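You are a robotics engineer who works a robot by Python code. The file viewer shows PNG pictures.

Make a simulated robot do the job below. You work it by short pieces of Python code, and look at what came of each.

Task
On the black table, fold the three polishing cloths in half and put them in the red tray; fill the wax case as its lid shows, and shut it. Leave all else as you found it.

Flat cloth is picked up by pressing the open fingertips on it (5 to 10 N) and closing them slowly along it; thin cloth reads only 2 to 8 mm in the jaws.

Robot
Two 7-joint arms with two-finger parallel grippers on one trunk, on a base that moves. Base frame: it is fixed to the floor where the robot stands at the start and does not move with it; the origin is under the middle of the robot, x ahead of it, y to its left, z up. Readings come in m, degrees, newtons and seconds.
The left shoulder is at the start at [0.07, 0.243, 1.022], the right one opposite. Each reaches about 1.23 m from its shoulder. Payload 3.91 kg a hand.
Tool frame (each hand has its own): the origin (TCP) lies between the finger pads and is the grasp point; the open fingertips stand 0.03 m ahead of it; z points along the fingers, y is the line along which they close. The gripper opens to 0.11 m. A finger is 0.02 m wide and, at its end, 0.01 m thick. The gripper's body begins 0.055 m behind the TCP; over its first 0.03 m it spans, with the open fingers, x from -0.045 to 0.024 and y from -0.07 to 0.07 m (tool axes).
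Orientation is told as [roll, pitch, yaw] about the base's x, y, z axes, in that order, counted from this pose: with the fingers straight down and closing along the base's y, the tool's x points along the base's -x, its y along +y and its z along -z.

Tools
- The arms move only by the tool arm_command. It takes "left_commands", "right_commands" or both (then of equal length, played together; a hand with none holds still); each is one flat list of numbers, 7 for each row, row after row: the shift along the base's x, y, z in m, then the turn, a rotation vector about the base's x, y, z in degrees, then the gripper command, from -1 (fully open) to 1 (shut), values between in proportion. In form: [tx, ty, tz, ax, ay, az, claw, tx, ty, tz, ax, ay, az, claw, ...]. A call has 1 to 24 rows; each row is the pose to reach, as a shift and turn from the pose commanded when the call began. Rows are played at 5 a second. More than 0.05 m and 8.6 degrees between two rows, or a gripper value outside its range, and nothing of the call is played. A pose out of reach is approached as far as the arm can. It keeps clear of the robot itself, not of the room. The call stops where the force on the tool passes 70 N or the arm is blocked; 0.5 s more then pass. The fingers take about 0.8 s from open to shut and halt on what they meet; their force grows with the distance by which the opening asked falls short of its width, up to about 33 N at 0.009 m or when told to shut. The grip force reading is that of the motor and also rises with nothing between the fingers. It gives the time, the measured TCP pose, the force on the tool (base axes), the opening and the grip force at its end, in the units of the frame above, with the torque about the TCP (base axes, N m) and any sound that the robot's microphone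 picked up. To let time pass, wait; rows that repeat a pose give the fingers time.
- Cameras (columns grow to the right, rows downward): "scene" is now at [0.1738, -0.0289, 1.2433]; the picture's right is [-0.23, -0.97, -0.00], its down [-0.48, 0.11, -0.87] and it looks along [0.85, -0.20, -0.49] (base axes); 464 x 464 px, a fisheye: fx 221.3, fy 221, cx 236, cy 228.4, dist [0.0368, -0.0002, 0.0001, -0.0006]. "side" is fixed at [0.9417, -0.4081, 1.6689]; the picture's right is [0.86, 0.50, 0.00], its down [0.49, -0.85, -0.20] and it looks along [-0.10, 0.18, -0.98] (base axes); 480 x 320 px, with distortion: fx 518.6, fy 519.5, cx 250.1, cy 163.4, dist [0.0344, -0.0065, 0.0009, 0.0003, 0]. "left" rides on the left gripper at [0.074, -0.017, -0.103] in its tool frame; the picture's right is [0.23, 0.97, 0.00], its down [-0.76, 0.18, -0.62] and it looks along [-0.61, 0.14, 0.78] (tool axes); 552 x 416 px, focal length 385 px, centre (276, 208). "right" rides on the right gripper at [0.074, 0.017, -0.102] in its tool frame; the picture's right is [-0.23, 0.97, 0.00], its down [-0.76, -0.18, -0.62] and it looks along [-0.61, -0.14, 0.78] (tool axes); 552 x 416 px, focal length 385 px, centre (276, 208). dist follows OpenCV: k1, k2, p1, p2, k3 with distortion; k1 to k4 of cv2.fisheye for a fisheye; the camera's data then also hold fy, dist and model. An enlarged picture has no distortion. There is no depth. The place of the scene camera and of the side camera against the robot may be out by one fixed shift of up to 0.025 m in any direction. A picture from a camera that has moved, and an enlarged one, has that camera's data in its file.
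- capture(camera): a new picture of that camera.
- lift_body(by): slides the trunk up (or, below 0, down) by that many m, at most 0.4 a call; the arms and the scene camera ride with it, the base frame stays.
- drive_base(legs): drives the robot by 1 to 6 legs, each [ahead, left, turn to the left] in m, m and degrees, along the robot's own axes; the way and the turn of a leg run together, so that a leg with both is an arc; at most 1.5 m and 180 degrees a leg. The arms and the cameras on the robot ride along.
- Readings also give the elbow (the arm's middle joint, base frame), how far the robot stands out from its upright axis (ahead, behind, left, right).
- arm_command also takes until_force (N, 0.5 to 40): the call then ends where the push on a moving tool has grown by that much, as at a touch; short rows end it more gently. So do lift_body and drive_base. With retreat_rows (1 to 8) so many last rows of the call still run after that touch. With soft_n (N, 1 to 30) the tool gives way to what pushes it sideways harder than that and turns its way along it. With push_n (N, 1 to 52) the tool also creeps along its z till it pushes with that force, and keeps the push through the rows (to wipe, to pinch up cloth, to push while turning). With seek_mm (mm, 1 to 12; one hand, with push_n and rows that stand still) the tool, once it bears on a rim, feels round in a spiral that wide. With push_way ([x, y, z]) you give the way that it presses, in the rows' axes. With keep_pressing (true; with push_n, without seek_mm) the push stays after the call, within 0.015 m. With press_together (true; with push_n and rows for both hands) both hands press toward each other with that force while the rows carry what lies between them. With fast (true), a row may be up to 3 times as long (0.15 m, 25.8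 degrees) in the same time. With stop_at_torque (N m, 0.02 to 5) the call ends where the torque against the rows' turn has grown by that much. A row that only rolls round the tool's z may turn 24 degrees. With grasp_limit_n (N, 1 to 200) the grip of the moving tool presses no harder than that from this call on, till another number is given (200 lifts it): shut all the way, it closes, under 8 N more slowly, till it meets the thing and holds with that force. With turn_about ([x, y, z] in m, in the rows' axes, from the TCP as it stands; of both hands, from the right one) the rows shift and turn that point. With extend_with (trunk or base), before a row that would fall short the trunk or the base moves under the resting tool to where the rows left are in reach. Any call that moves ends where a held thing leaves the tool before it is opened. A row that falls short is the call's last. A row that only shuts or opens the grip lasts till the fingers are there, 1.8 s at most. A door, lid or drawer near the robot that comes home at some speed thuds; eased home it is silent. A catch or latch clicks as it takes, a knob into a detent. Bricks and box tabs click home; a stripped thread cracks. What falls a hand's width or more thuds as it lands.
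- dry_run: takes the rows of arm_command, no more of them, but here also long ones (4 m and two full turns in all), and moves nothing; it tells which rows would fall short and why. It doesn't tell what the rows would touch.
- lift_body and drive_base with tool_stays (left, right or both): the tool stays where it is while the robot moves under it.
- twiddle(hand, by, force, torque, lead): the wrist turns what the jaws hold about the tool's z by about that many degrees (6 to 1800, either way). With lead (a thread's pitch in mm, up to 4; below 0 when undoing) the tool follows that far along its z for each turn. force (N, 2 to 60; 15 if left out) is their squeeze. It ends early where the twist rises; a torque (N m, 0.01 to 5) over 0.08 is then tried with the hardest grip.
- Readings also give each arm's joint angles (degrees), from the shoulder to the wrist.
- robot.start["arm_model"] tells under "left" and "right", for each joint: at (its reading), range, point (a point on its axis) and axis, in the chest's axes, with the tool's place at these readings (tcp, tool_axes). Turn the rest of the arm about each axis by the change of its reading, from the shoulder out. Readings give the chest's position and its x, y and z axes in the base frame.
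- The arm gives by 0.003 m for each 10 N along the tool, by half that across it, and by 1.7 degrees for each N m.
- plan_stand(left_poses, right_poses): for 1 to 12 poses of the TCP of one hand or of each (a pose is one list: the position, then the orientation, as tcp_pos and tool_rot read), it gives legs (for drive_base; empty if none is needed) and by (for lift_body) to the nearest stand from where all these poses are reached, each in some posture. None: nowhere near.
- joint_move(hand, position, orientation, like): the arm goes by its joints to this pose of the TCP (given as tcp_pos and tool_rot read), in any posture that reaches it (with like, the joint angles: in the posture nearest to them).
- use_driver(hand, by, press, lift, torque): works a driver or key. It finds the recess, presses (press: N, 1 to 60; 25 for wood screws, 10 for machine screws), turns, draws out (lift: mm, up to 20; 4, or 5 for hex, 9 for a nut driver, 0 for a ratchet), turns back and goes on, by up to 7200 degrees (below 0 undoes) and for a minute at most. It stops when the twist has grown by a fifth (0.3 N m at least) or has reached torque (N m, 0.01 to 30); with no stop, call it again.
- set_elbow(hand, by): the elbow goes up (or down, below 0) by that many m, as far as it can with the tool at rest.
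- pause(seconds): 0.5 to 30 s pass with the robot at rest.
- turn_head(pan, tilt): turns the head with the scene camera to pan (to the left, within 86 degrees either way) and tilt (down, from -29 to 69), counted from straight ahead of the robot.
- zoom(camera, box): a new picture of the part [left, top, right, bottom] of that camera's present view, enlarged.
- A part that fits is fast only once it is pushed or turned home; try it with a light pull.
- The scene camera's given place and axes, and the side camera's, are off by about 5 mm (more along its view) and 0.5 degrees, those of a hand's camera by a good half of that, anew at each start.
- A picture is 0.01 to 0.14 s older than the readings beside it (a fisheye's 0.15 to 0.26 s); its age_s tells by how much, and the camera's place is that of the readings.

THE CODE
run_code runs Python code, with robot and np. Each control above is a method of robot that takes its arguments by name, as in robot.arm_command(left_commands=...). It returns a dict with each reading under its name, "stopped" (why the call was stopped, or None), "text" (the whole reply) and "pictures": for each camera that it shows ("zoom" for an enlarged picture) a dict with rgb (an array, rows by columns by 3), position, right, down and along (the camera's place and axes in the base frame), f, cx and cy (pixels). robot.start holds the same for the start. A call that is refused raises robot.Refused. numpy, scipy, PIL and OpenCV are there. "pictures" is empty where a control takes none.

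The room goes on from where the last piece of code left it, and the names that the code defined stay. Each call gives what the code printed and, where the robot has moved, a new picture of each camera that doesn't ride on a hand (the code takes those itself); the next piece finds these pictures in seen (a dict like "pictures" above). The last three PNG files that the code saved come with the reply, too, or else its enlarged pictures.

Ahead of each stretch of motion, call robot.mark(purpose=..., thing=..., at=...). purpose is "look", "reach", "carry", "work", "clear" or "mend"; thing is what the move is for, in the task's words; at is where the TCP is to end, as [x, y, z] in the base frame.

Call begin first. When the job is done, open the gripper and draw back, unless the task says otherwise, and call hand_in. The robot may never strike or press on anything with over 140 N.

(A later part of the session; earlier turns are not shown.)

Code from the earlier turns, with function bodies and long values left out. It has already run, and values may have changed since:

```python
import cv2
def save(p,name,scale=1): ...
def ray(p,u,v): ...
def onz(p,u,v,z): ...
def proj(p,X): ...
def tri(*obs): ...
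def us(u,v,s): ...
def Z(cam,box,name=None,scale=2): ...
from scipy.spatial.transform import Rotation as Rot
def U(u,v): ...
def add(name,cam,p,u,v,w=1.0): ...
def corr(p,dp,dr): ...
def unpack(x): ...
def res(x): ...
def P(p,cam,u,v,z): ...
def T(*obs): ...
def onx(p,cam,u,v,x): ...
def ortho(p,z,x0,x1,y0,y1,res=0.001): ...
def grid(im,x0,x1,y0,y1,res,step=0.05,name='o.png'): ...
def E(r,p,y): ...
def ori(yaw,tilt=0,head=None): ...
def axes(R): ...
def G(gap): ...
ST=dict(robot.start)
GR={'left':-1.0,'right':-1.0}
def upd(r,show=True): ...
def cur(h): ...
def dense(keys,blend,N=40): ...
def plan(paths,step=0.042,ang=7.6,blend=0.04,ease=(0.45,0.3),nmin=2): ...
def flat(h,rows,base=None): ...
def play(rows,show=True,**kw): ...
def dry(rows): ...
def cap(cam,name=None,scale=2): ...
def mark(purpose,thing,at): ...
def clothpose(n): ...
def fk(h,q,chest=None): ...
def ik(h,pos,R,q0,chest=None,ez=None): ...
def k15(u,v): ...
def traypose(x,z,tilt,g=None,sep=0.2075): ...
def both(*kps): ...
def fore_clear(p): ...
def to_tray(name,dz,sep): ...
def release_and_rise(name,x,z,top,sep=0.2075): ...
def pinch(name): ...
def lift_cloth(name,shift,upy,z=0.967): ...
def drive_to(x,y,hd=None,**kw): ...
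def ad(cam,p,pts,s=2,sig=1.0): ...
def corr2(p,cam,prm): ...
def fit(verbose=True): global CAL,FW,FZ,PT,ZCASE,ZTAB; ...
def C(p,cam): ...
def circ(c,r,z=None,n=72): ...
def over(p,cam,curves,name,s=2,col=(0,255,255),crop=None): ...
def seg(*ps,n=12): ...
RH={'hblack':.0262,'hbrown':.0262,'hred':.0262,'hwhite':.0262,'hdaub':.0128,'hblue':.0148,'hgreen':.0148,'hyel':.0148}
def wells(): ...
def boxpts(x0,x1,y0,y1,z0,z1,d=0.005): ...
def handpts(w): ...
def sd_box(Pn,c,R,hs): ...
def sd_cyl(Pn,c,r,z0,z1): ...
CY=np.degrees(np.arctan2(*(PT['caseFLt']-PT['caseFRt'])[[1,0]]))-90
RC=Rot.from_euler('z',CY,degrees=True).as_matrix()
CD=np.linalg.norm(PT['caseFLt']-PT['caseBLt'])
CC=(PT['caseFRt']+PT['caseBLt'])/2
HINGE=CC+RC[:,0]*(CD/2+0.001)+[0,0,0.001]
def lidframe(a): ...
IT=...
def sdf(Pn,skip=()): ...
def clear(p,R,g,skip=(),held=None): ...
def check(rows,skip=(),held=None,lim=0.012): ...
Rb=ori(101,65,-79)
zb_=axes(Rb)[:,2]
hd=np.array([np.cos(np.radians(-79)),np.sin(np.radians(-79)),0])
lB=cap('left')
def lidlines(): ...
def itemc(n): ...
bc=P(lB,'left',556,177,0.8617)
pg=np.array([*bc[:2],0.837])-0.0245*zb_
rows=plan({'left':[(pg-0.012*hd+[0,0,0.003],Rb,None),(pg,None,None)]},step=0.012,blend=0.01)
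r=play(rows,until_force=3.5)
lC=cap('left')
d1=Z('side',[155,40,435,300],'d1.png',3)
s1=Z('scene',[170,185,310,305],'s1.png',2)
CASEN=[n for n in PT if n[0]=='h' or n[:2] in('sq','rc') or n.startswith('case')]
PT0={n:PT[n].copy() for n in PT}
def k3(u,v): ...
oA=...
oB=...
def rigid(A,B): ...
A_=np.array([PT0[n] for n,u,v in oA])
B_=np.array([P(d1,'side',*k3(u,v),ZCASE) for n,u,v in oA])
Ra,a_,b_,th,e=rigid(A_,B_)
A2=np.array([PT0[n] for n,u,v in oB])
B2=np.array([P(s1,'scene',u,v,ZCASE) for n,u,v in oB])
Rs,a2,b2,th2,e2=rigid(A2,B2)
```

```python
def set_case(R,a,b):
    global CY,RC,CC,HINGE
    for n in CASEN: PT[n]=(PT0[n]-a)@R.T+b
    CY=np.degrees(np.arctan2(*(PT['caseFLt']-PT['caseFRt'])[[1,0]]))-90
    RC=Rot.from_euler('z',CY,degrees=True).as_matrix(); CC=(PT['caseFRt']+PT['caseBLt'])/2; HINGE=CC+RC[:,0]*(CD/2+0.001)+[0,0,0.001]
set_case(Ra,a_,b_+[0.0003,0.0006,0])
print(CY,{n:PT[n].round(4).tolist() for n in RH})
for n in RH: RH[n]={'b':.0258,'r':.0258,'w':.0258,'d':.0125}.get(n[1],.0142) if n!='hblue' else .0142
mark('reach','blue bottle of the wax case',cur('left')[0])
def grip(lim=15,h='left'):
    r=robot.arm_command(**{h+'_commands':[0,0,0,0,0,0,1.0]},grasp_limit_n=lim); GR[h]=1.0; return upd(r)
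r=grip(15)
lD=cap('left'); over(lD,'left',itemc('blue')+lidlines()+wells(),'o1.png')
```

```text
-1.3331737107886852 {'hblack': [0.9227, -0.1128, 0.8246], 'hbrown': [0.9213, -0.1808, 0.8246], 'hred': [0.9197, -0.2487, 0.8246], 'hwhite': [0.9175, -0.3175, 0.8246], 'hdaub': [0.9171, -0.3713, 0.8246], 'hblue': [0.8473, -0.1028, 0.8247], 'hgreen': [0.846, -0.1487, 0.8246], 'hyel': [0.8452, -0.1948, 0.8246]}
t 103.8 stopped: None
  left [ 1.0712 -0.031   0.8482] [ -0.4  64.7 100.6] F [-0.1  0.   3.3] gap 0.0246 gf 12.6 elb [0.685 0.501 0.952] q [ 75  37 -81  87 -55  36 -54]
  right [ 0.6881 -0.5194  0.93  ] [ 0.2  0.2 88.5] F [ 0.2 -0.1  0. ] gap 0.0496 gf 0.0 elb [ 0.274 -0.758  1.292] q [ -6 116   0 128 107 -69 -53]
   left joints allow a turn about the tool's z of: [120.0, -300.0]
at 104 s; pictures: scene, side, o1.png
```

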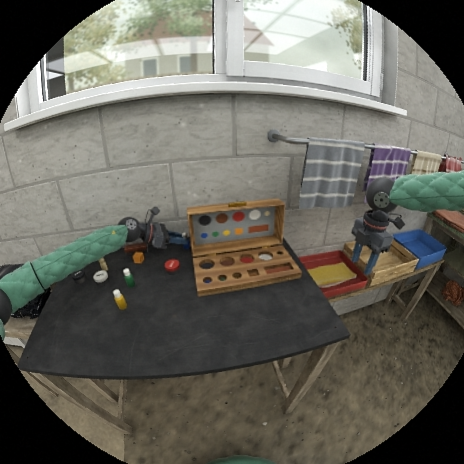

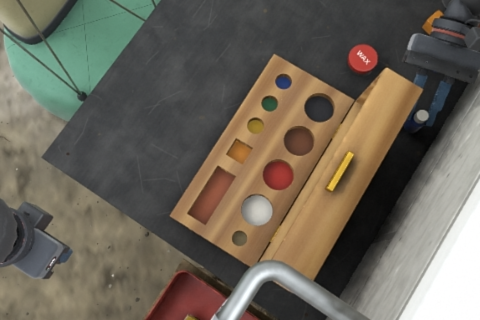

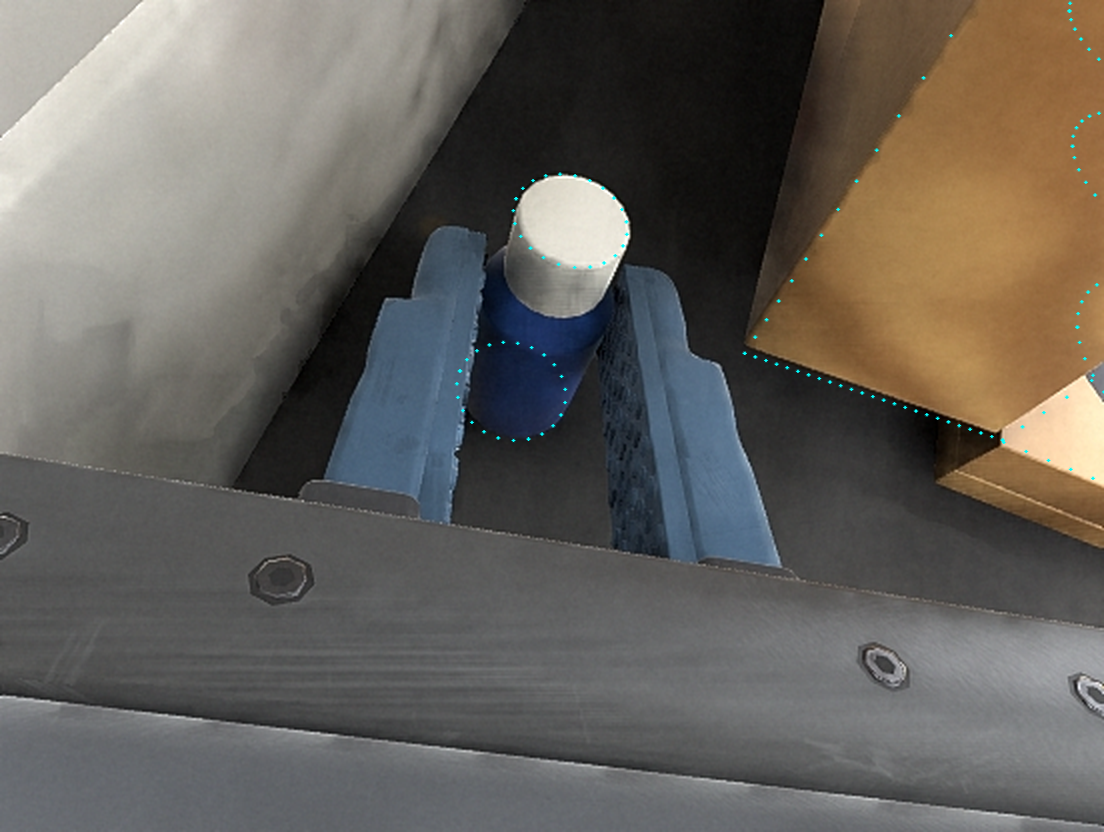

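```python
def hold(bottom,r_,h_):
    "remember the held thing: its bottom centre, in the tool frame"
    global HB,HP,HW,HR,HH,HA
    p,R=cur('left'); A=axes(R); HB=A.T@(np.array(bottom)-p); HW=ST['left_finger_gap']; HR,HH=r_,h_; HA=A.T
    HP=np.vstack([(circ([bottom[0],bottom[1],bottom[2]+z],r_,n=16)-p)@A for z in np.linspace(0,h_,4)])
def tcp_for(bottom,R): return np.array(bottom)-axes(R)@HB
def heldcurves(rtop=None):
    p,R=cur('left'); A=axes(R); c0=p+A@HB; M=A@HA
    return [circ([0,0,0],HR,n=28)@M.T+c0,circ([0,0,HH],rtop or HR,n=28)@M.T+c0]
c_=P(lD,'left',573,221,0.8617); print(c_)
hold([1.0752,-0.0530,ZTAB],0.0125,0.061); del IT['blue']
hv=tcp_for([*PT['hblue'][:2],ZCASE+0.008],Rb)
p0=cur('left')[0]
rows=plan({'left':[(p0+[-0.004,0.012,0.03],Rb,None),([1.0,0.005,0.895],None,None),([0.93,-0.02,0.897],None,None),(hv+[0,0,0.014],None,None),(hv,None,None)]},blend=0.035)
check(rows['left'],held=(HP,HW),lim=0.014); d=dry(rows)
if 'every row' in d['text']:
    mark('carry','blue bottle of the wax case',hv-[0,0,0.024])
    r=play(rows)
    lE=Z('left',[150,50,430,260]); over(lE,'left',heldcurves(0.0095)+wells(),'o1.png')
    d2=Z('side',[225,30,345,130]); over(d2,'side',heldcurves(0.0095)+wells(),'o2.png',2)
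```

```text
[ 1.075  -0.0533  0.8617]
9 rows; near: {('body', 'wall'): (0.0111, 0), ('held', 'case'): (0.008, 8)}
9 rows: every row is in reach
t 106.6 stopped: None
  left [ 0.8435 -0.0809  0.8794] [  0.5  65.1 101.4] F [0.8 1.1 0.5] gap 0.0246 gf 12.2 elb [0.658 0.558 1.069] q [  92   45 -104  120  -87   13   -9]
  right [ 0.6881 -0.5193  0.9301] [ 0.2  0.2 88.5] F [0.1 0.  0. ] gap 0.0496 gf 0.1 elb [ 0.276 -0.759  1.294] q [ -7 116   0 128 106 -69 -53]
   left joints allow a turn about the tool's z of: [160.0, -340.0]
at 107 s; pictures: scene, side, o1.png, o2.png
```

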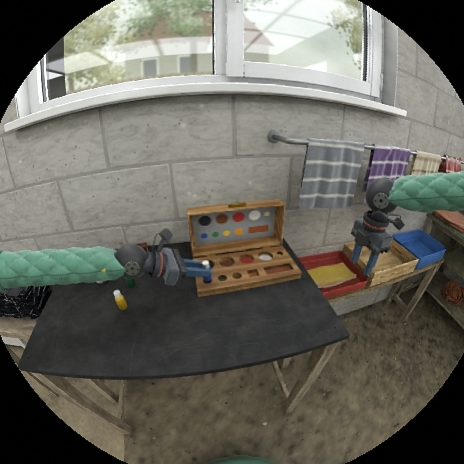

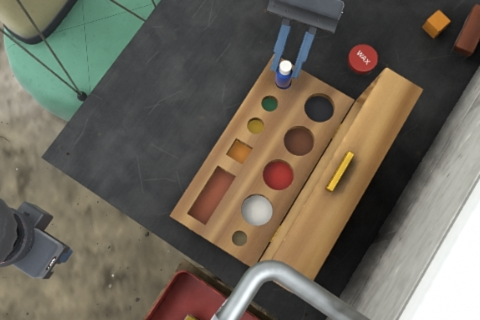

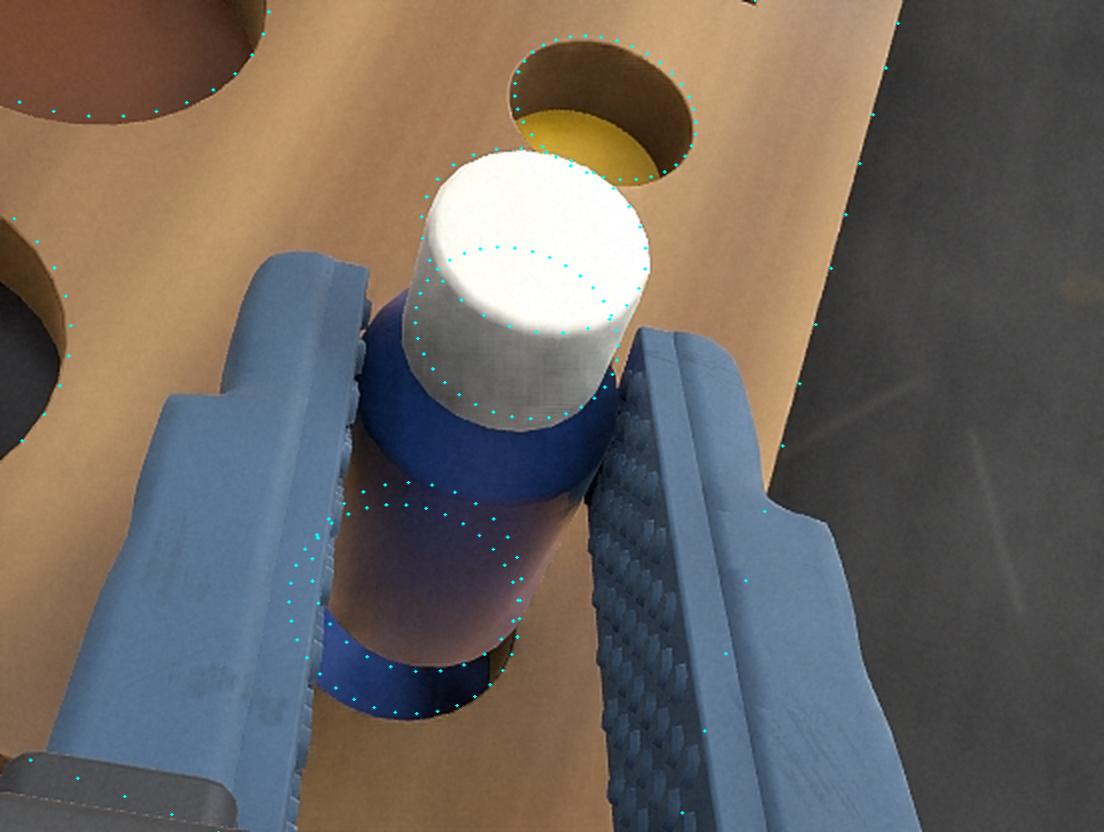

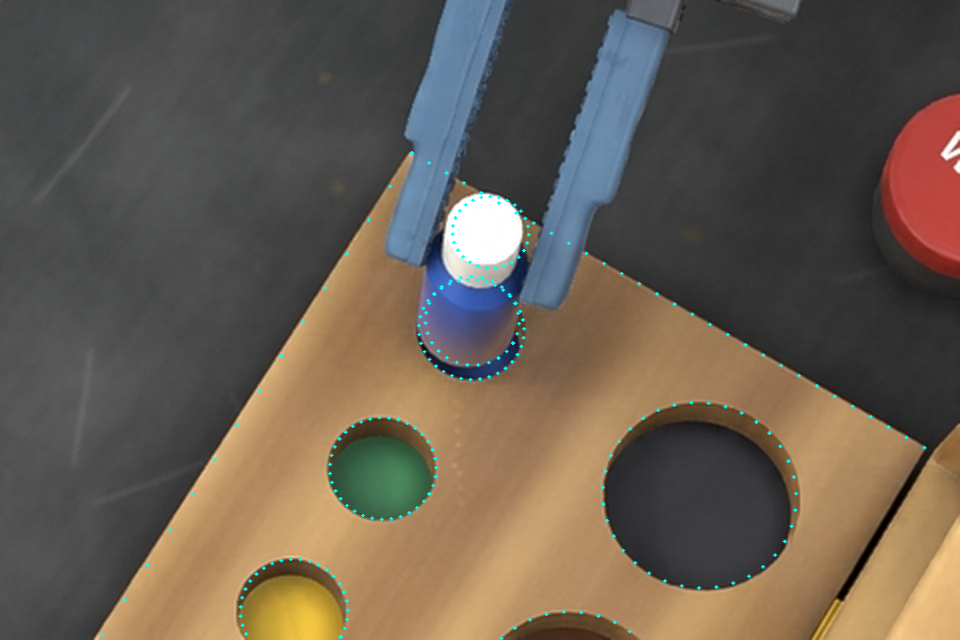

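```python
def heldpos():
    p,R=cur('left'); return p+axes(R)@HB
def insert(name,xy,R,zb=0.8062,f=3.0):
    t1=tcp_for([*xy,ZCASE+0.003],R); t2=tcp_for([*xy,zb],R)
    mark('carry',name,t2)
    rows={'left':[(t1,R,GR['left'])]+[(t1+(t2-t1)*s,R,GR['left']) for s in(0.27,0.54,0.8,1.0)]}
    r=play(rows,until_force=f); print('held bottom',heldpos()); return r
print(heldpos())
r=insert('blue bottle of the wax case',PT['hblue'][:2]+[0.0007,0.0006],Rb)
lE=Z('left',[150,50,430,260]); over(lE,'left',heldcurves(0.0095)+wells(),'o1.png')
```

```text
[ 0.8472 -0.1033  0.8322]
t 108.4 stopped: stopped in row 5 (left hand): the force on the tool changed by as much as was asked; the commanded pose now lies on the row's line, as far along as the tool got
  left [ 0.8441 -0.0797  0.8569] [  0.4  65.1 101.3] F [0.9 0.3 1.9] gap 0.0246 gf 12.8 elb [0.66  0.555 1.064] q [  92   44 -106  119  -87   11  -10]
  right [ 0.6883 -0.5195  0.9299] [ 0.2  0.2 88.5] F [0.  0.  0.1] gap 0.0496 gf 0.0 elb [ 0.275 -0.758  1.291] q [ -6 116   0 128 107 -69 -53]
   left joints allow a turn about the tool's z of: [160.0, -340.0] | stopped in row 5 (left hand): the force on the tool changed by as much as was asked; the commanded pose now lies on the row's line, as far along as the tool got
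held bottom [ 0.8479 -0.1021  0.8097]
at 108 s; pictures: scene, side, o1.png
```

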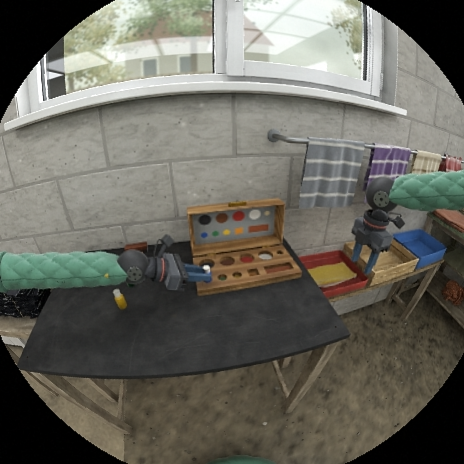

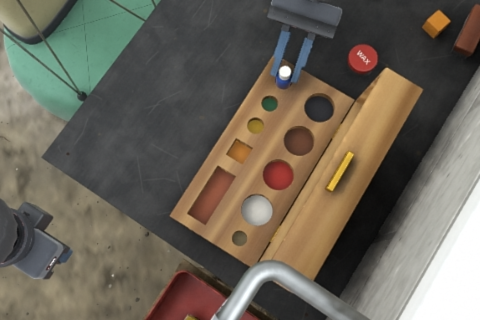

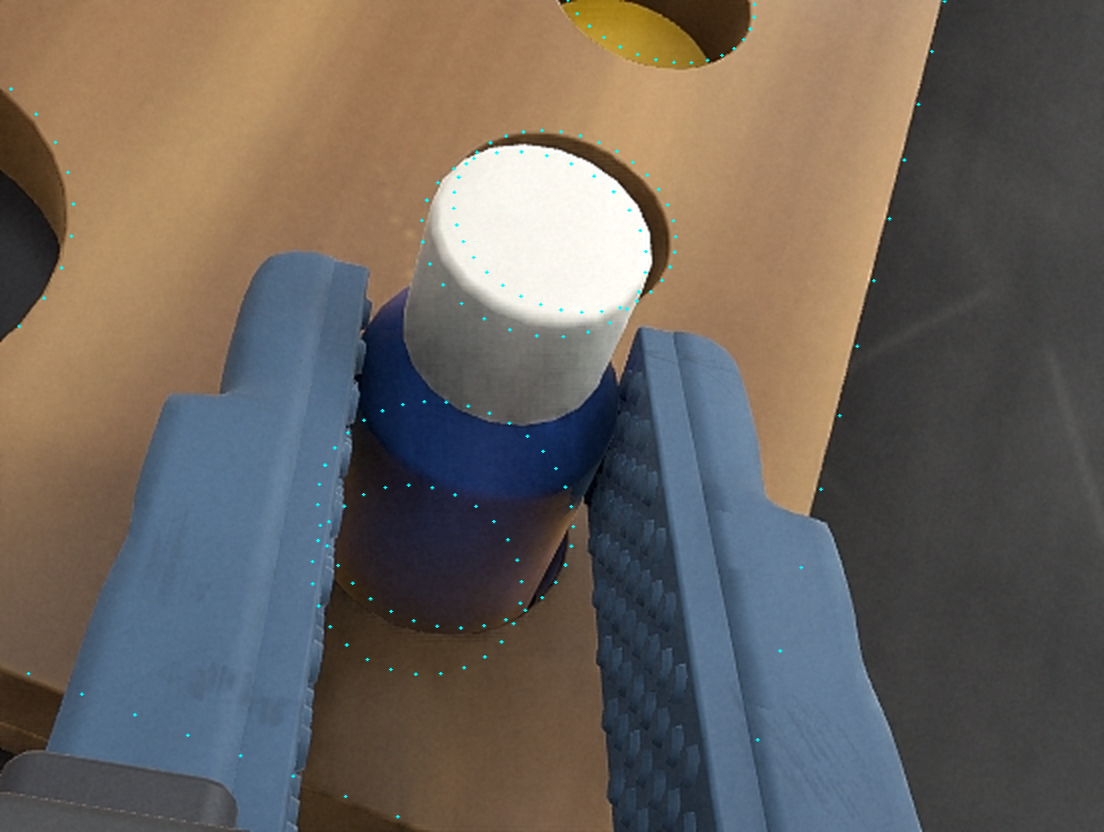

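```python
ZF=0.8095
def chain(pre,paths,**kw):
    "rows 'pre' first, then a planned path from their end"
    h='left'; sv=(ST[h+'_tcp_pos'],ST[h+'_tool_rot'],GR[h])
    ST[h+'_tcp_pos']=pre[-1][0]; ST[h+'_tool_rot']=pre[-1][1].as_euler('xyz',degrees=True); GR[h]=pre[-1][2]
    rows=plan({h:paths},**kw); ST[h+'_tcp_pos'],ST[h+'_tool_rot'],GR[h]=sv
    return {h:pre+rows[h]}
def placed(n,well,r_,h_): IT[n]=[PT[well][:2].copy(),r_,ZF,ZF+h_]
def grasp_tcp(xy,ztip,R,d=0.012):
    "TCP so that the pads, d behind the fingertips, cross the thing's axis; fingertip middle at ztip"
    z_=axes(R)[:,2]; tip=np.array([*xy,0.])+d*np.array([z_[0],z_[1],0]); tip[2]=ztip; return tip-0.0285*z_
placed('blue','hblue',.0125,.061)
R2=ori(92,20,-88); z2_=axes(R2)[:,2]
pg=grasp_tcp(IT['green'][0],0.8245,R2,0.010)
p0,R0_=cur('left'); g=G(0.040)
pre=[(p0,R0_,g)]
rows=chain(pre,[(p0-0.03*hd+[0,0,0.02],ori(100,60,-80),g),([0.885,0.09,0.935],ori(93,28,-87),G(0.042)),(pg-0.055*z2_,R2,None),(pg,None,None)],blend=0.03)
check(rows['left'],lim=0.012); d=dry(rows)
```

```text
12 rows; near: {('fing', 'blue'): (0.0063, 0), ('fing', 'case'): (0.011, 0), ('fing', 'green'): (0.008, 9)}
12 rows: every row is in reach
at 108 s; pictures: scene, side
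```

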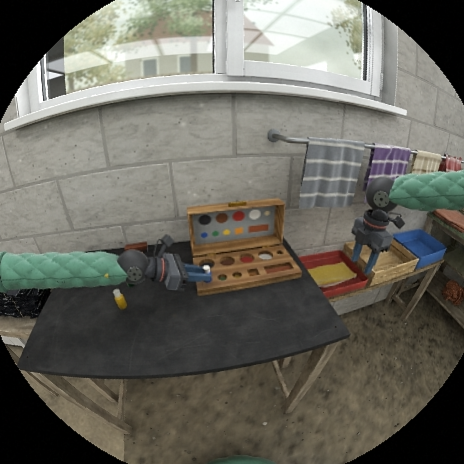

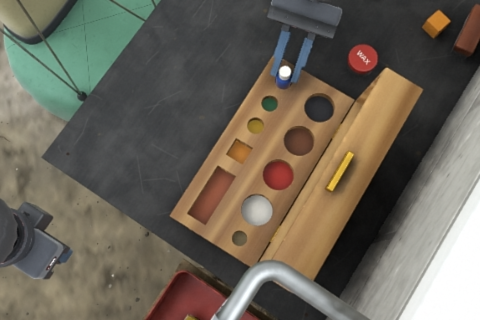

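```python
def go_from_release(name_prev,name,pre,paths,pg,skip=(),**kw):
    rows=chain(pre,paths,**kw); bad=check(rows['left'],skip=skip,lim=0.010); d=dry(rows)
    if 'every row' not in d['text'] or any(v[0]<0.0015 for v in bad.values()): print('NOT PLAYED'); return None
    mark('clear',name_prev,pre[-1][0]); r=play({'left':rows['left'][:len(pre)]},show=False)
    print('opened',ST['left_finger_gap'])
    mark('reach',name,pg); return play({'left':rows['left'][len(pre):]})
r=go_from_release('blue bottle of the wax case','green bottle of the wax case',pre,[(p0-0.03*hd+[0,0,0.02],ori(100,60,-80),g),([0.88,0.08,0.925],ori(93,28,-87),G(0.042)),(pg-0.05*z2_,R2,None)],pg,blend=0.04)
lE=cap('left'); over(lE,'left',itemc('green')+itemc('yellow')+wells(),'o1.png')
d2=Z('side',[165,40,375,290]); over(d2,'side',wells()+itemc('blue'),'o2.png',2)
```

```text
11 rows; near: {('fing', 'blue'): (0.0063, 0)}
11 rows: every row is in reach
opened 0.0396
t 111.5 stopped: None
  left [0.899  0.1672 0.8981] [-0.2 20.3 92. ] F [0.4 0.3 0.5] gap 0.0428 gf 0.0 elb [0.582 0.624 1.149] q [ 107   54 -109  111  -71   64  -35]
  right [ 0.6879 -0.5192  0.9298] [ 0.2  0.2 88.5] F [0.3 0.2 0. ] gap 0.0496 gf 0.0 elb [ 0.274 -0.759  1.29 ] q [ -6 116   0 128 107 -69 -53]
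   left joints allow a turn about the tool's z of: [140.0, -220.0]
at 112 s; pictures: scene, side, o1.png, o2.png
```

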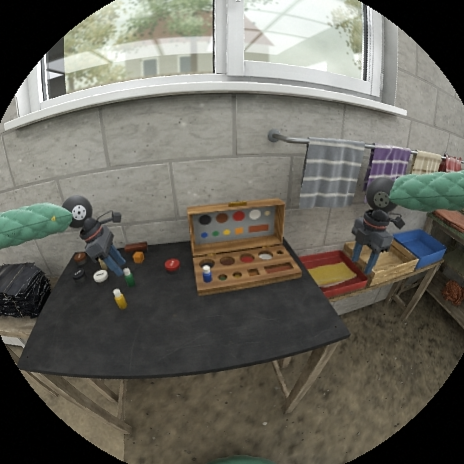

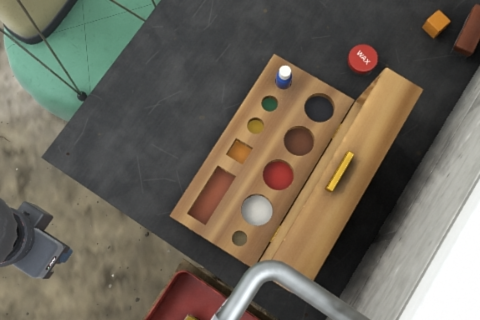

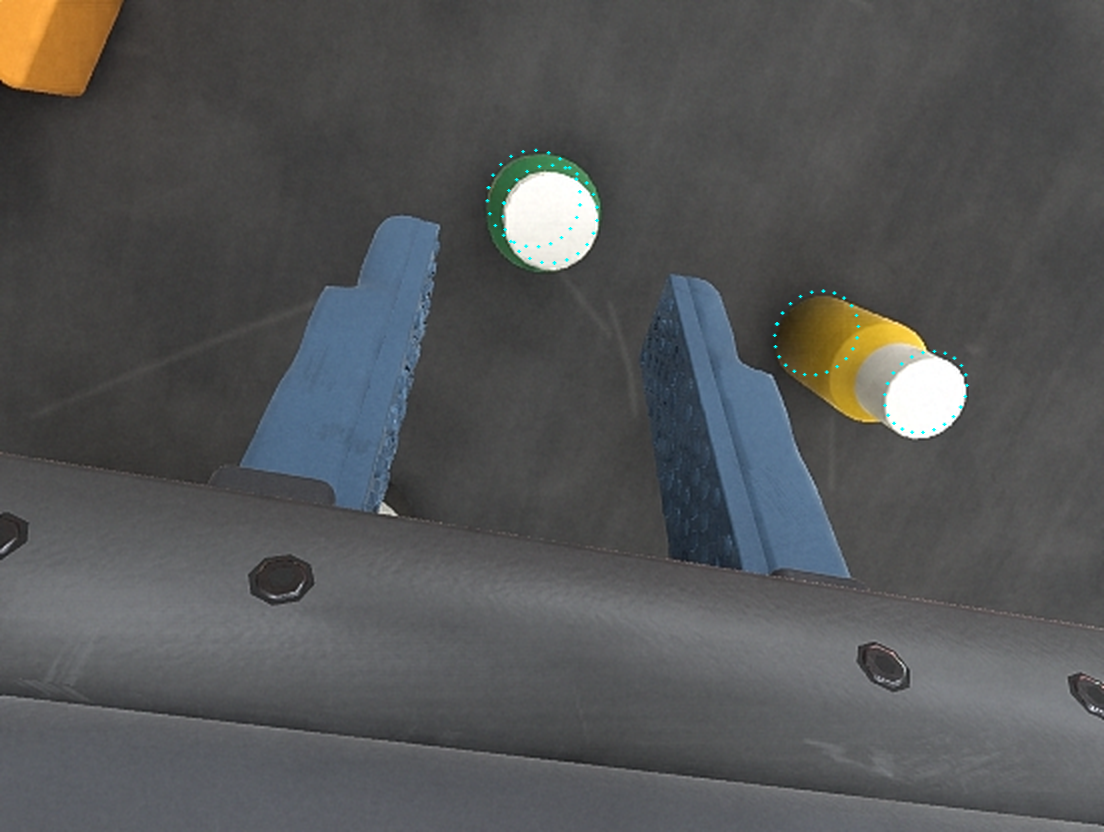

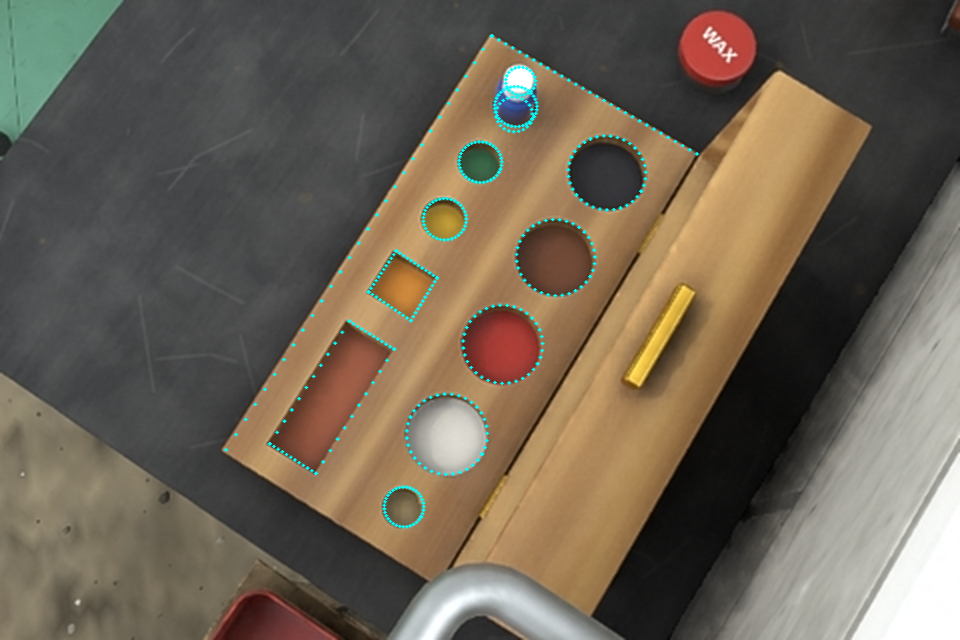

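```python
def capcenter(p,guess,z,rad=0.0095):
    "centre of a white cap's top, fitted from its far outline"
    q=C(p,'left'); b=(guess[0]-.02,guess[0]+.02,guess[1]-.02,guess[1]+.02); im=ortho(q,z,*b,0.0001).astype(int)
    m=(im.min(2)>205).astype(np.uint8); n,lab,stt,cen=cv2.connectedComponentsWithStats(m); k=1+np.argmax(stt[1:,4])
    dt=cv2.distanceTransform((lab==k).astype(np.uint8),cv2.DIST_L2,5); i,j=np.unravel_index(dt.argmax(),dt.shape)
    return np.array([b[1]-i*0.0001,b[3]-j*0.0001]),dt.max()*0.0001
gc=P(lE,'left',551,221,0.8617)[:2]; yc=P(lE,'left',924,397,0.8617)[:2]; print(gc,yc,capcenter(lE,gc,0.8617))
IT['green'][0]=gc; IT['yellow'][0]=yc
def descend_grip(name,pg,R,lim=15,step=0.025):
    mark('reach',name,pg); rows=plan({'left':[(pg,R,None)]},step=step); r=play(rows,show=False)
    if r['stopped']: return None
    return grip(lim)
def carry(name,well_xy,R,via,zh=0.008,skip=(),blend=0.035):
    hv=tcp_for([*well_xy,ZCASE+zh],R)
    rows=plan({'left':via+[(hv+[0,0,0.018],R,None),(hv,None,None)]},blend=blend)
    bad=check(rows['left'],held=(HP,HW),lim=0.010,skip=skip); d=dry(rows)
    if 'every row' not in d['text'] or any(v[0]<0.0015 for v in bad.values()): print('NOT PLAYED'); return None
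    mark('carry',name,tcp_for([*well_xy,ZF],R)); return play(rows)
pg=grasp_tcp(gc,0.8245,R2,0.010)
r=descend_grip('green bottle of the wax case',pg,R2)
lF=cap('left'); c_,rr=capcenter(lF,gc,0.8617); print(c_,rr)
if r and 0.02<ST['left_finger_gap']<0.028 and np.linalg.norm(c_-gc)<0.003:
    hold([*c_,ZTAB],0.0125,0.061); del IT['green']; p0=cur('left')[0]
    r=carry('green bottle of the wax case',PT['hgreen'][:2]+[0.0005,0.0008],R2,[(p0+[0,-0.005,0.06],R2,None),([0.86,-0.04,0.94],None,None),([0.848,-0.14,0.94],None,None)])
    lE=Z('left',[130,20,430,250]); over(lE,'left',heldcurves(0.0095)+wells(),'o1.png')
    d2=Z('side',[225,50,345,150]); over(d2,'side',heldcurves(0.0095)+wells(),'o2.png',2)
```

```text
[0.9001 0.145 ] [0.8089 0.1618] (array([0.9  , 0.145]), np.float32(0.008967908))
t 114.5 stopped: None
  left [0.8997 0.1511 0.8514] [ 0.1 19.9 92.1] F [1.  0.1 1.4] gap 0.0248 gf 13.3 elb [0.599 0.612 1.136] q [ 104   52 -111  111  -74   61  -34]
  right [ 0.688  -0.5193  0.9296] [ 0.2  0.2 88.5] F [ 0.3  0.  -0.2] gap 0.0496 gf 0.0 elb [ 0.275 -0.759  1.291] q [ -6 116   0 128 107 -69 -53]
   left joints allow a turn about the tool's z of: [140.0, -220.0]
[0.8987 0.1408] 0.0059575196
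at 114 s; pictures: scene, side
```

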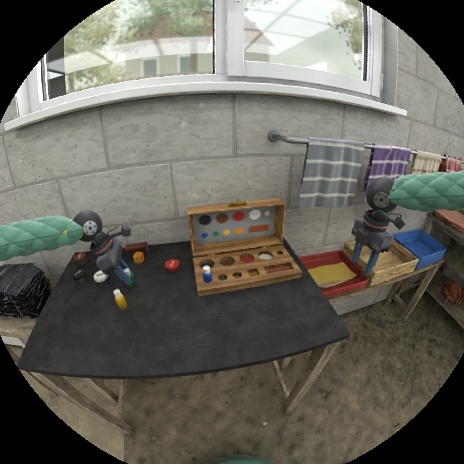

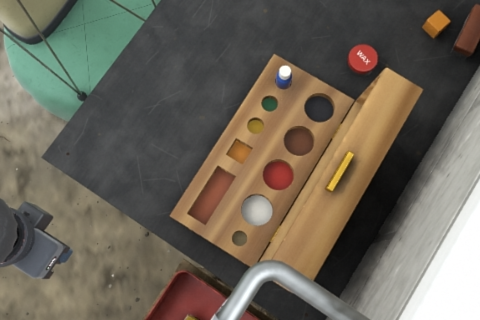

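```python
over(lF,'left',itemc('green'),'o1.png')
```

```text
at 114 s; pictures: o1.png
```

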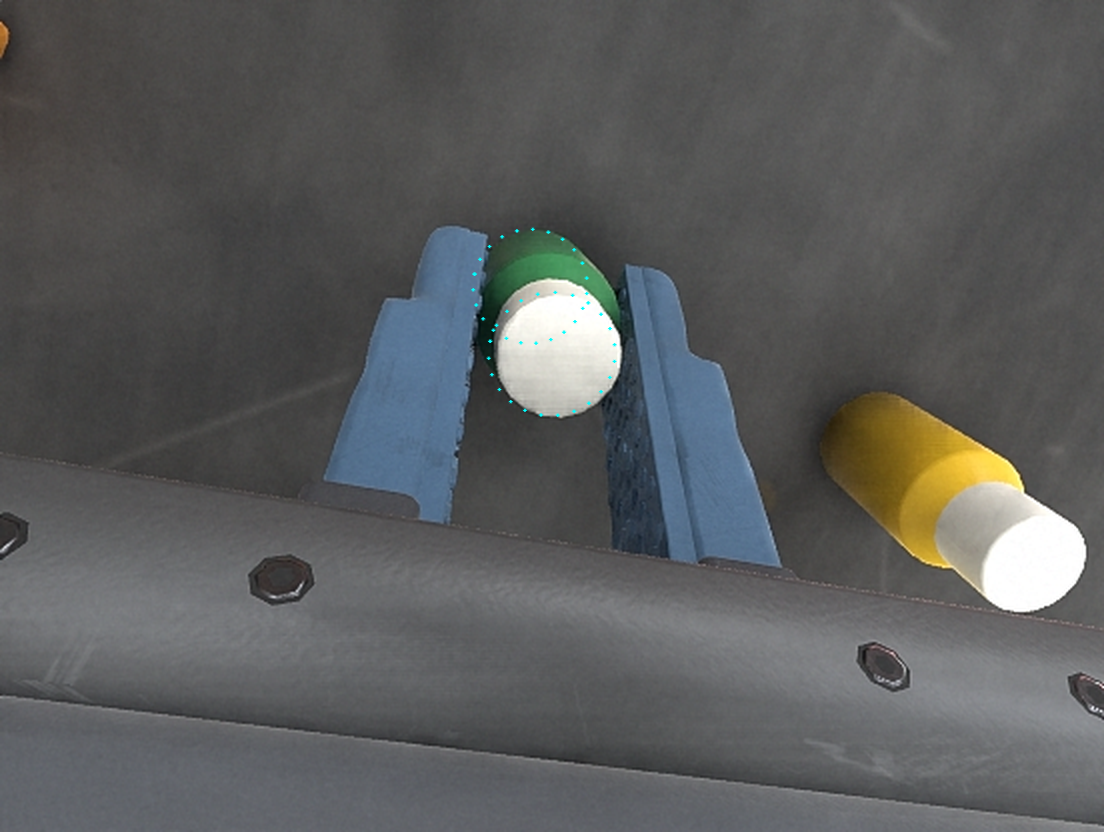

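```python
c_=P(lF,'left',559,355,0.8617)[:2]; print(c_)
hold([*c_,ZTAB],0.0125,0.061); del IT['green']; p0=cur('left')[0]
r=carry('green bottle of the wax case',PT['hgreen'][:2]+[0.0005,0.0008],R2,[(p0+[-0.004,-0.02,0.055],R2,None),([0.862,-0.04,0.938],None,None),([0.847,-0.143,0.938],None,None)],blend=0.03)
lE=Z('left',[130,20,430,250]); over(lE,'left',heldcurves(0.0095)+wells(),'o1.png')
d2=Z('side',[225,50,345,150]); over(d2,'side',heldcurves(0.0095)+wells(),'o2.png',2)
```

```text
[0.899  0.1447]
11 rows; near: {('held', 'case'): (0.0081, 10)}
11 rows: every row is in reach
t 117.6 stopped: None
  left [ 0.8473 -0.1405  0.883 ] [-0.3 20.  92. ] F [0.7 0.4 0.2] gap 0.0248 gf 12.9 elb [0.73   0.4009 1.191 ] q [ 106   25 -108  109  -77   55   -7]
  right [ 0.688  -0.5193  0.9297] [ 0.2  0.2 88.5] F [-0.1  0.2  0.2] gap 0.0496 gf 0.1 elb [ 0.275 -0.758  1.292] q [ -6 116   0 128 107 -69 -53]
   left joints allow a turn about the tool's z of: [160.0, -220.0]
at 118 s; pictures: scene, side, o1.png, o2.png
```

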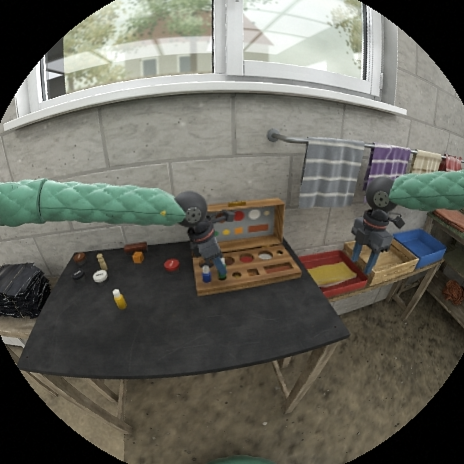

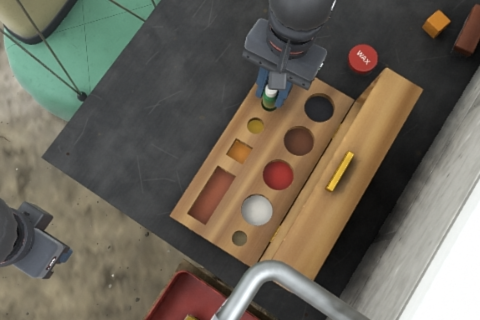

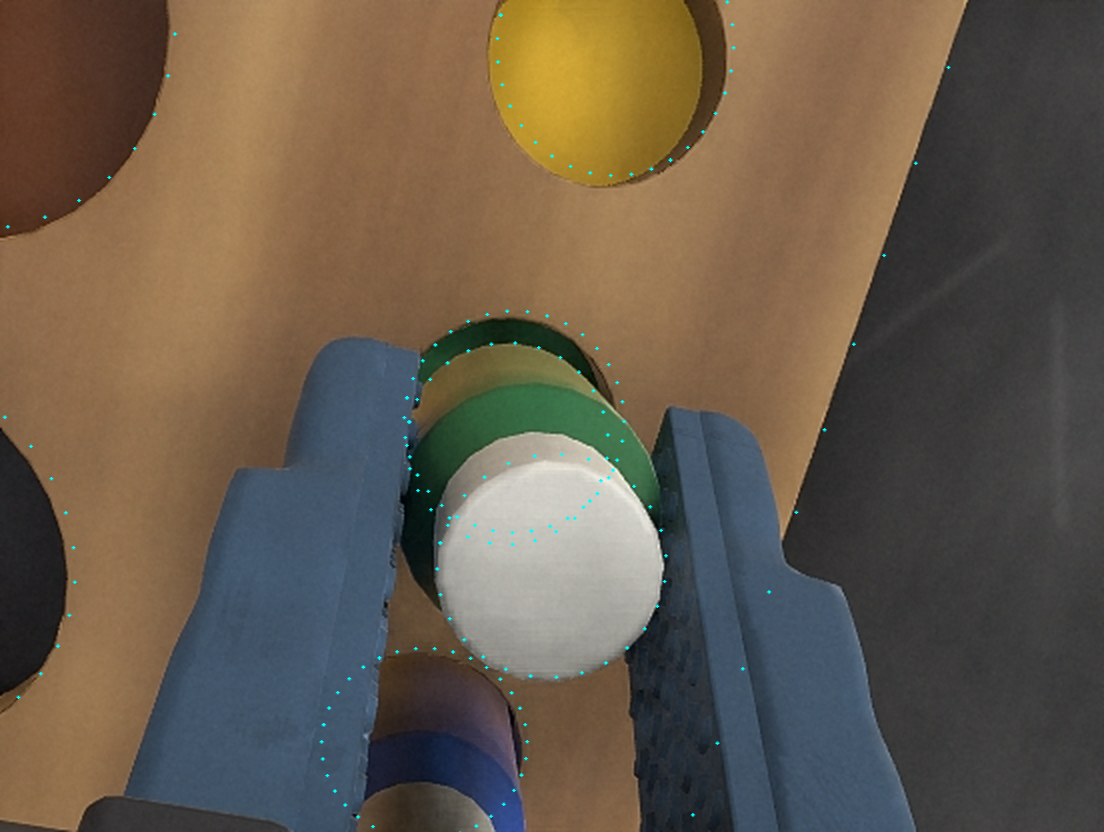

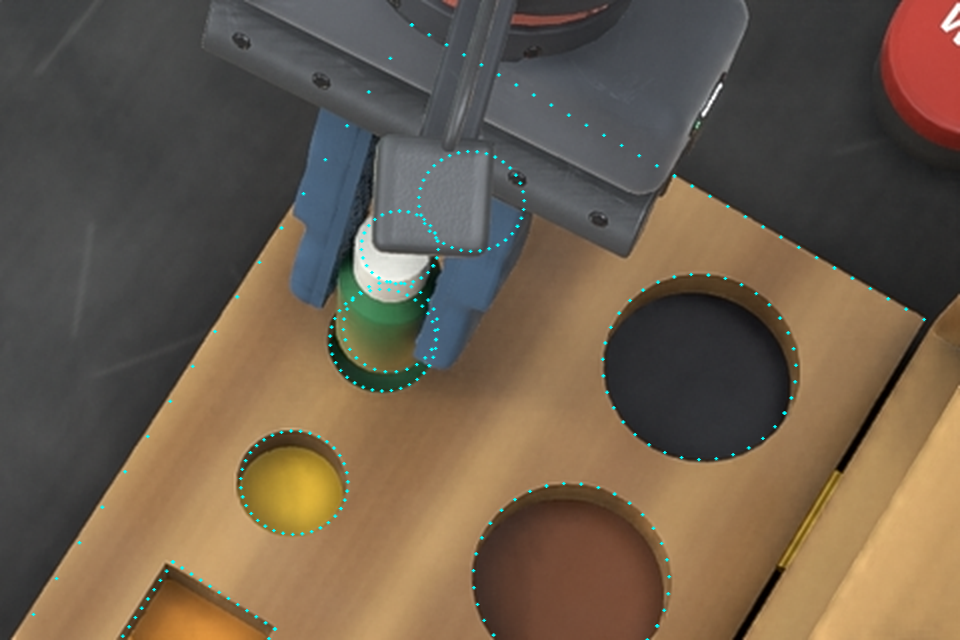

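```python
WO=np.array([0.001,0.0009])
r=insert('green bottle of the wax case',PT['hgreen'][:2]+WO,R2,zb=0.808)
if heldpos()[2]<0.812:
    placed('green','hgreen',.0125,.061)
    p0,R0_=cur('left'); g=G(0.040)
    pg=grasp_tcp(IT['yellow'][0],0.8245,R2,0.010)
    r=go_from_release('green bottle of the wax case','yellow bottle of the wax case',[(p0,R2,g)],[(p0+[0,0.003,0.065],R2,g),([0.815,0.10,0.925],None,G(0.043)),(pg-0.05*z2_,R2,None)],pg,blend=0.04)
    lE=cap('left'); over(lE,'left',itemc('yellow'),'o1.png')
    d2=Z('side',[165,40,375,290]); over(d2,'side',wells(),'o2.png',2)
```

```text
t 119.5 stopped: stopped in row 5 (left hand): the force on the tool changed by as much as was asked; the commanded pose now lies on the row's line, as far along as the tool got
  left [ 0.8483 -0.1411  0.8606] [-0.2 19.9 91.6] F [0.7 0.3 0.4] gap 0.0246 gf 12.4 elb [0.734 0.399 1.178] q [ 105   25 -109  109  -79   54   -7]
  right [ 0.6881 -0.5193  0.9297] [ 0.2  0.2 88.5] F [-0.1  0.   0.1] gap 0.0496 gf 0.1 elb [ 0.274 -0.758  1.292] q [ -6 116   0 128 107 -69 -53]
   left joints allow a turn about the tool's z of: [160.0, -220.0] | stopped in row 5 (left hand): the force on the tool changed by as much as was asked; the commanded pose now lies on the row's line, as far along as the tool got
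held bottom [ 0.8478 -0.1475  0.81  ]
12 rows; near: {('fing', 'green'): (0.0049, 1), ('fing', 'case'): (0.0054, 0)}
12 rows: every row is in reach
opened 0.0396
t 123.3 stopped: None
  left [0.8075 0.1855 0.8977] [ 0.3 20.  92.2] F [0.8 0.3 0.5] gap 0.0428 gf 0.1 elb [0.526 0.666 1.145] q [ 110   62 -111  123  -74   64  -30]
  right [ 0.688  -0.519   0.9301] [ 0.2  0.2 88.5] F [0.2 0.1 0.1] gap 0.0496 gf 0.0 elb [ 0.275 -0.758  1.291] q [ -7 116   0 128 107 -69 -53]
   left joints allow a turn about the tool's z of: [140.0, -210.0]
at 123 s; pictures: scene, side, o1.png, o2.png
```

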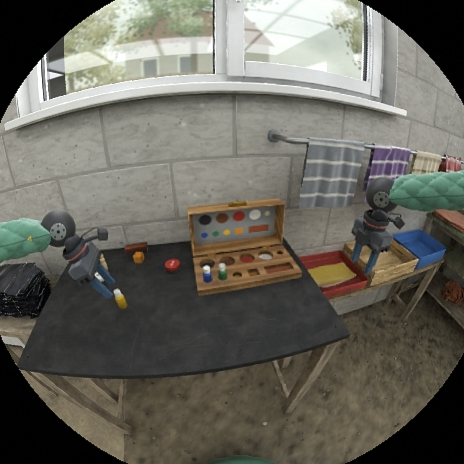

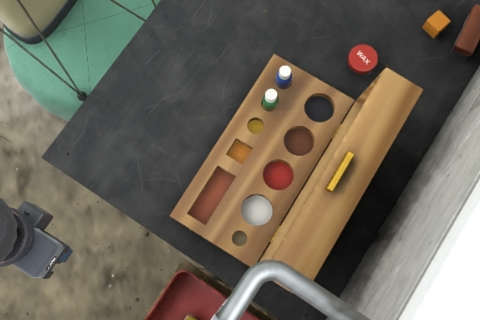

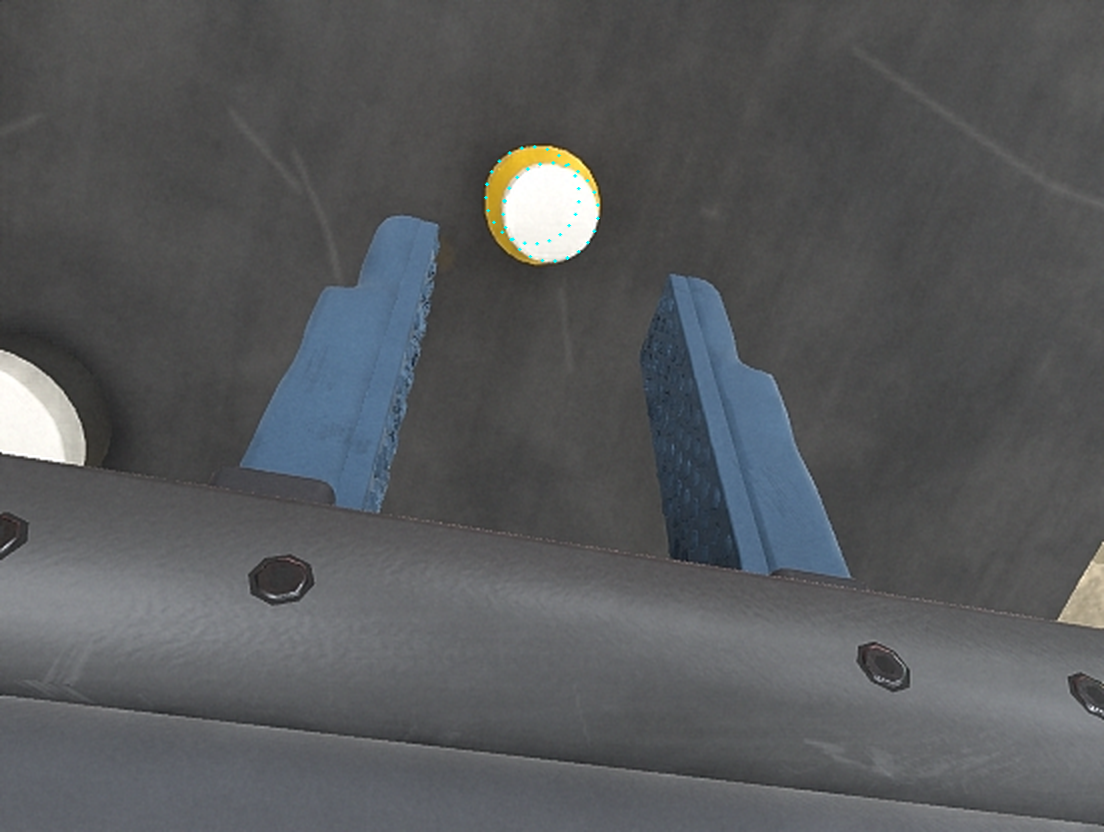

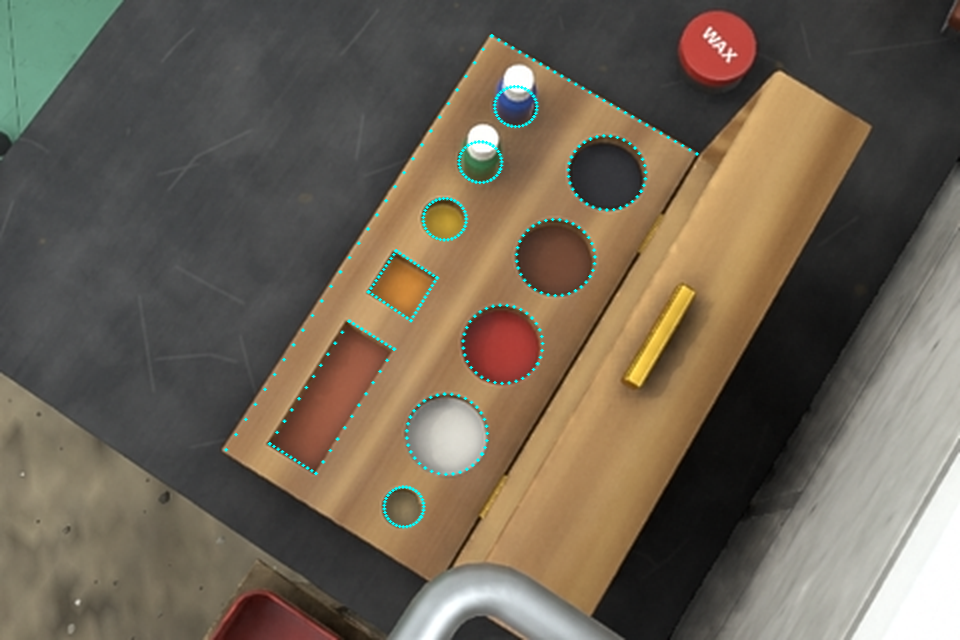

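```python
yc=IT['yellow'][0]
r=descend_grip('yellow bottle of the wax case',pg,R2)
lF=cap('left'); over(lF,'left',itemc('yellow'),'o0.png')
if r and 0.02<ST['left_finger_gap']<0.028:
    p0,R0_=cur('left'); yax=axes(R0_)[:,1]; c_=np.array([*yc,0]); c_=c_-yax*((c_-p0)@yax)+yax*0.0006
    print(c_)
    hold([*c_[:2],ZTAB],0.0125,0.061); del IT['yellow']
    r=carry('yellow bottle of the wax case',PT['hyel'][:2]+WO,R2,[(p0+[-0.004,-0.02,0.045],R2,None),([0.79,-0.06,0.912],None,None),([0.80,-0.19,0.912],None,None)],blend=0.04)
    lE=Z('left',[130,20,430,250]); over(lE,'left',heldcurves(0.0095)+wells(),'o1.png')
    d2=Z('side',[205,70,325,170]); over(d2,'side',heldcurves(0.0095)+wells(),'o2.png',2)
```

```text
t 126.0 stopped: None
  left [0.8093 0.1678 0.8516] [ 0.2 19.8 92.2] F [0.1 0.7 0.9] gap 0.0248 gf 12.9 elb [0.547 0.654 1.13 ] q [ 106   60 -112  123  -79   61  -28]
  right [ 0.688  -0.5191  0.9299] [ 0.2  0.2 88.5] F [0.2 0.2 0. ] gap 0.0496 gf 0.0 elb [ 0.275 -0.758  1.291] q [ -6 116   0 128 107 -69 -53]
   left joints allow a turn about the tool's z of: [140.0, -210.0]
[0.8061 0.1617 0.    ]
13 rows; near: {('held', 'case'): (0.008, 12)}
13 rows: every row is in reach
t 129.2 stopped: None
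  left [ 0.8484 -0.1882  0.8837] [-0.3 20.  91.5] F [0.5 0.3 0.4] gap 0.0248 gf 12.7 elb [0.746 0.359 1.184] q [ 105   21 -106  106  -78   56   -6]
  right [ 0.6876 -0.5195  0.9298] [ 0.2  0.2 88.5] F [ 0.   0.  -0.1] gap 0.0496 gf 0.0 elb [ 0.275 -0.758  1.292] q [ -6 116   0 128 107 -69 -53]
   left joints allow a turn about the tool's z of: [160.0, -220.0]
at 129 s; pictures: scene, side, o0.png, o1.png, o2.png
```

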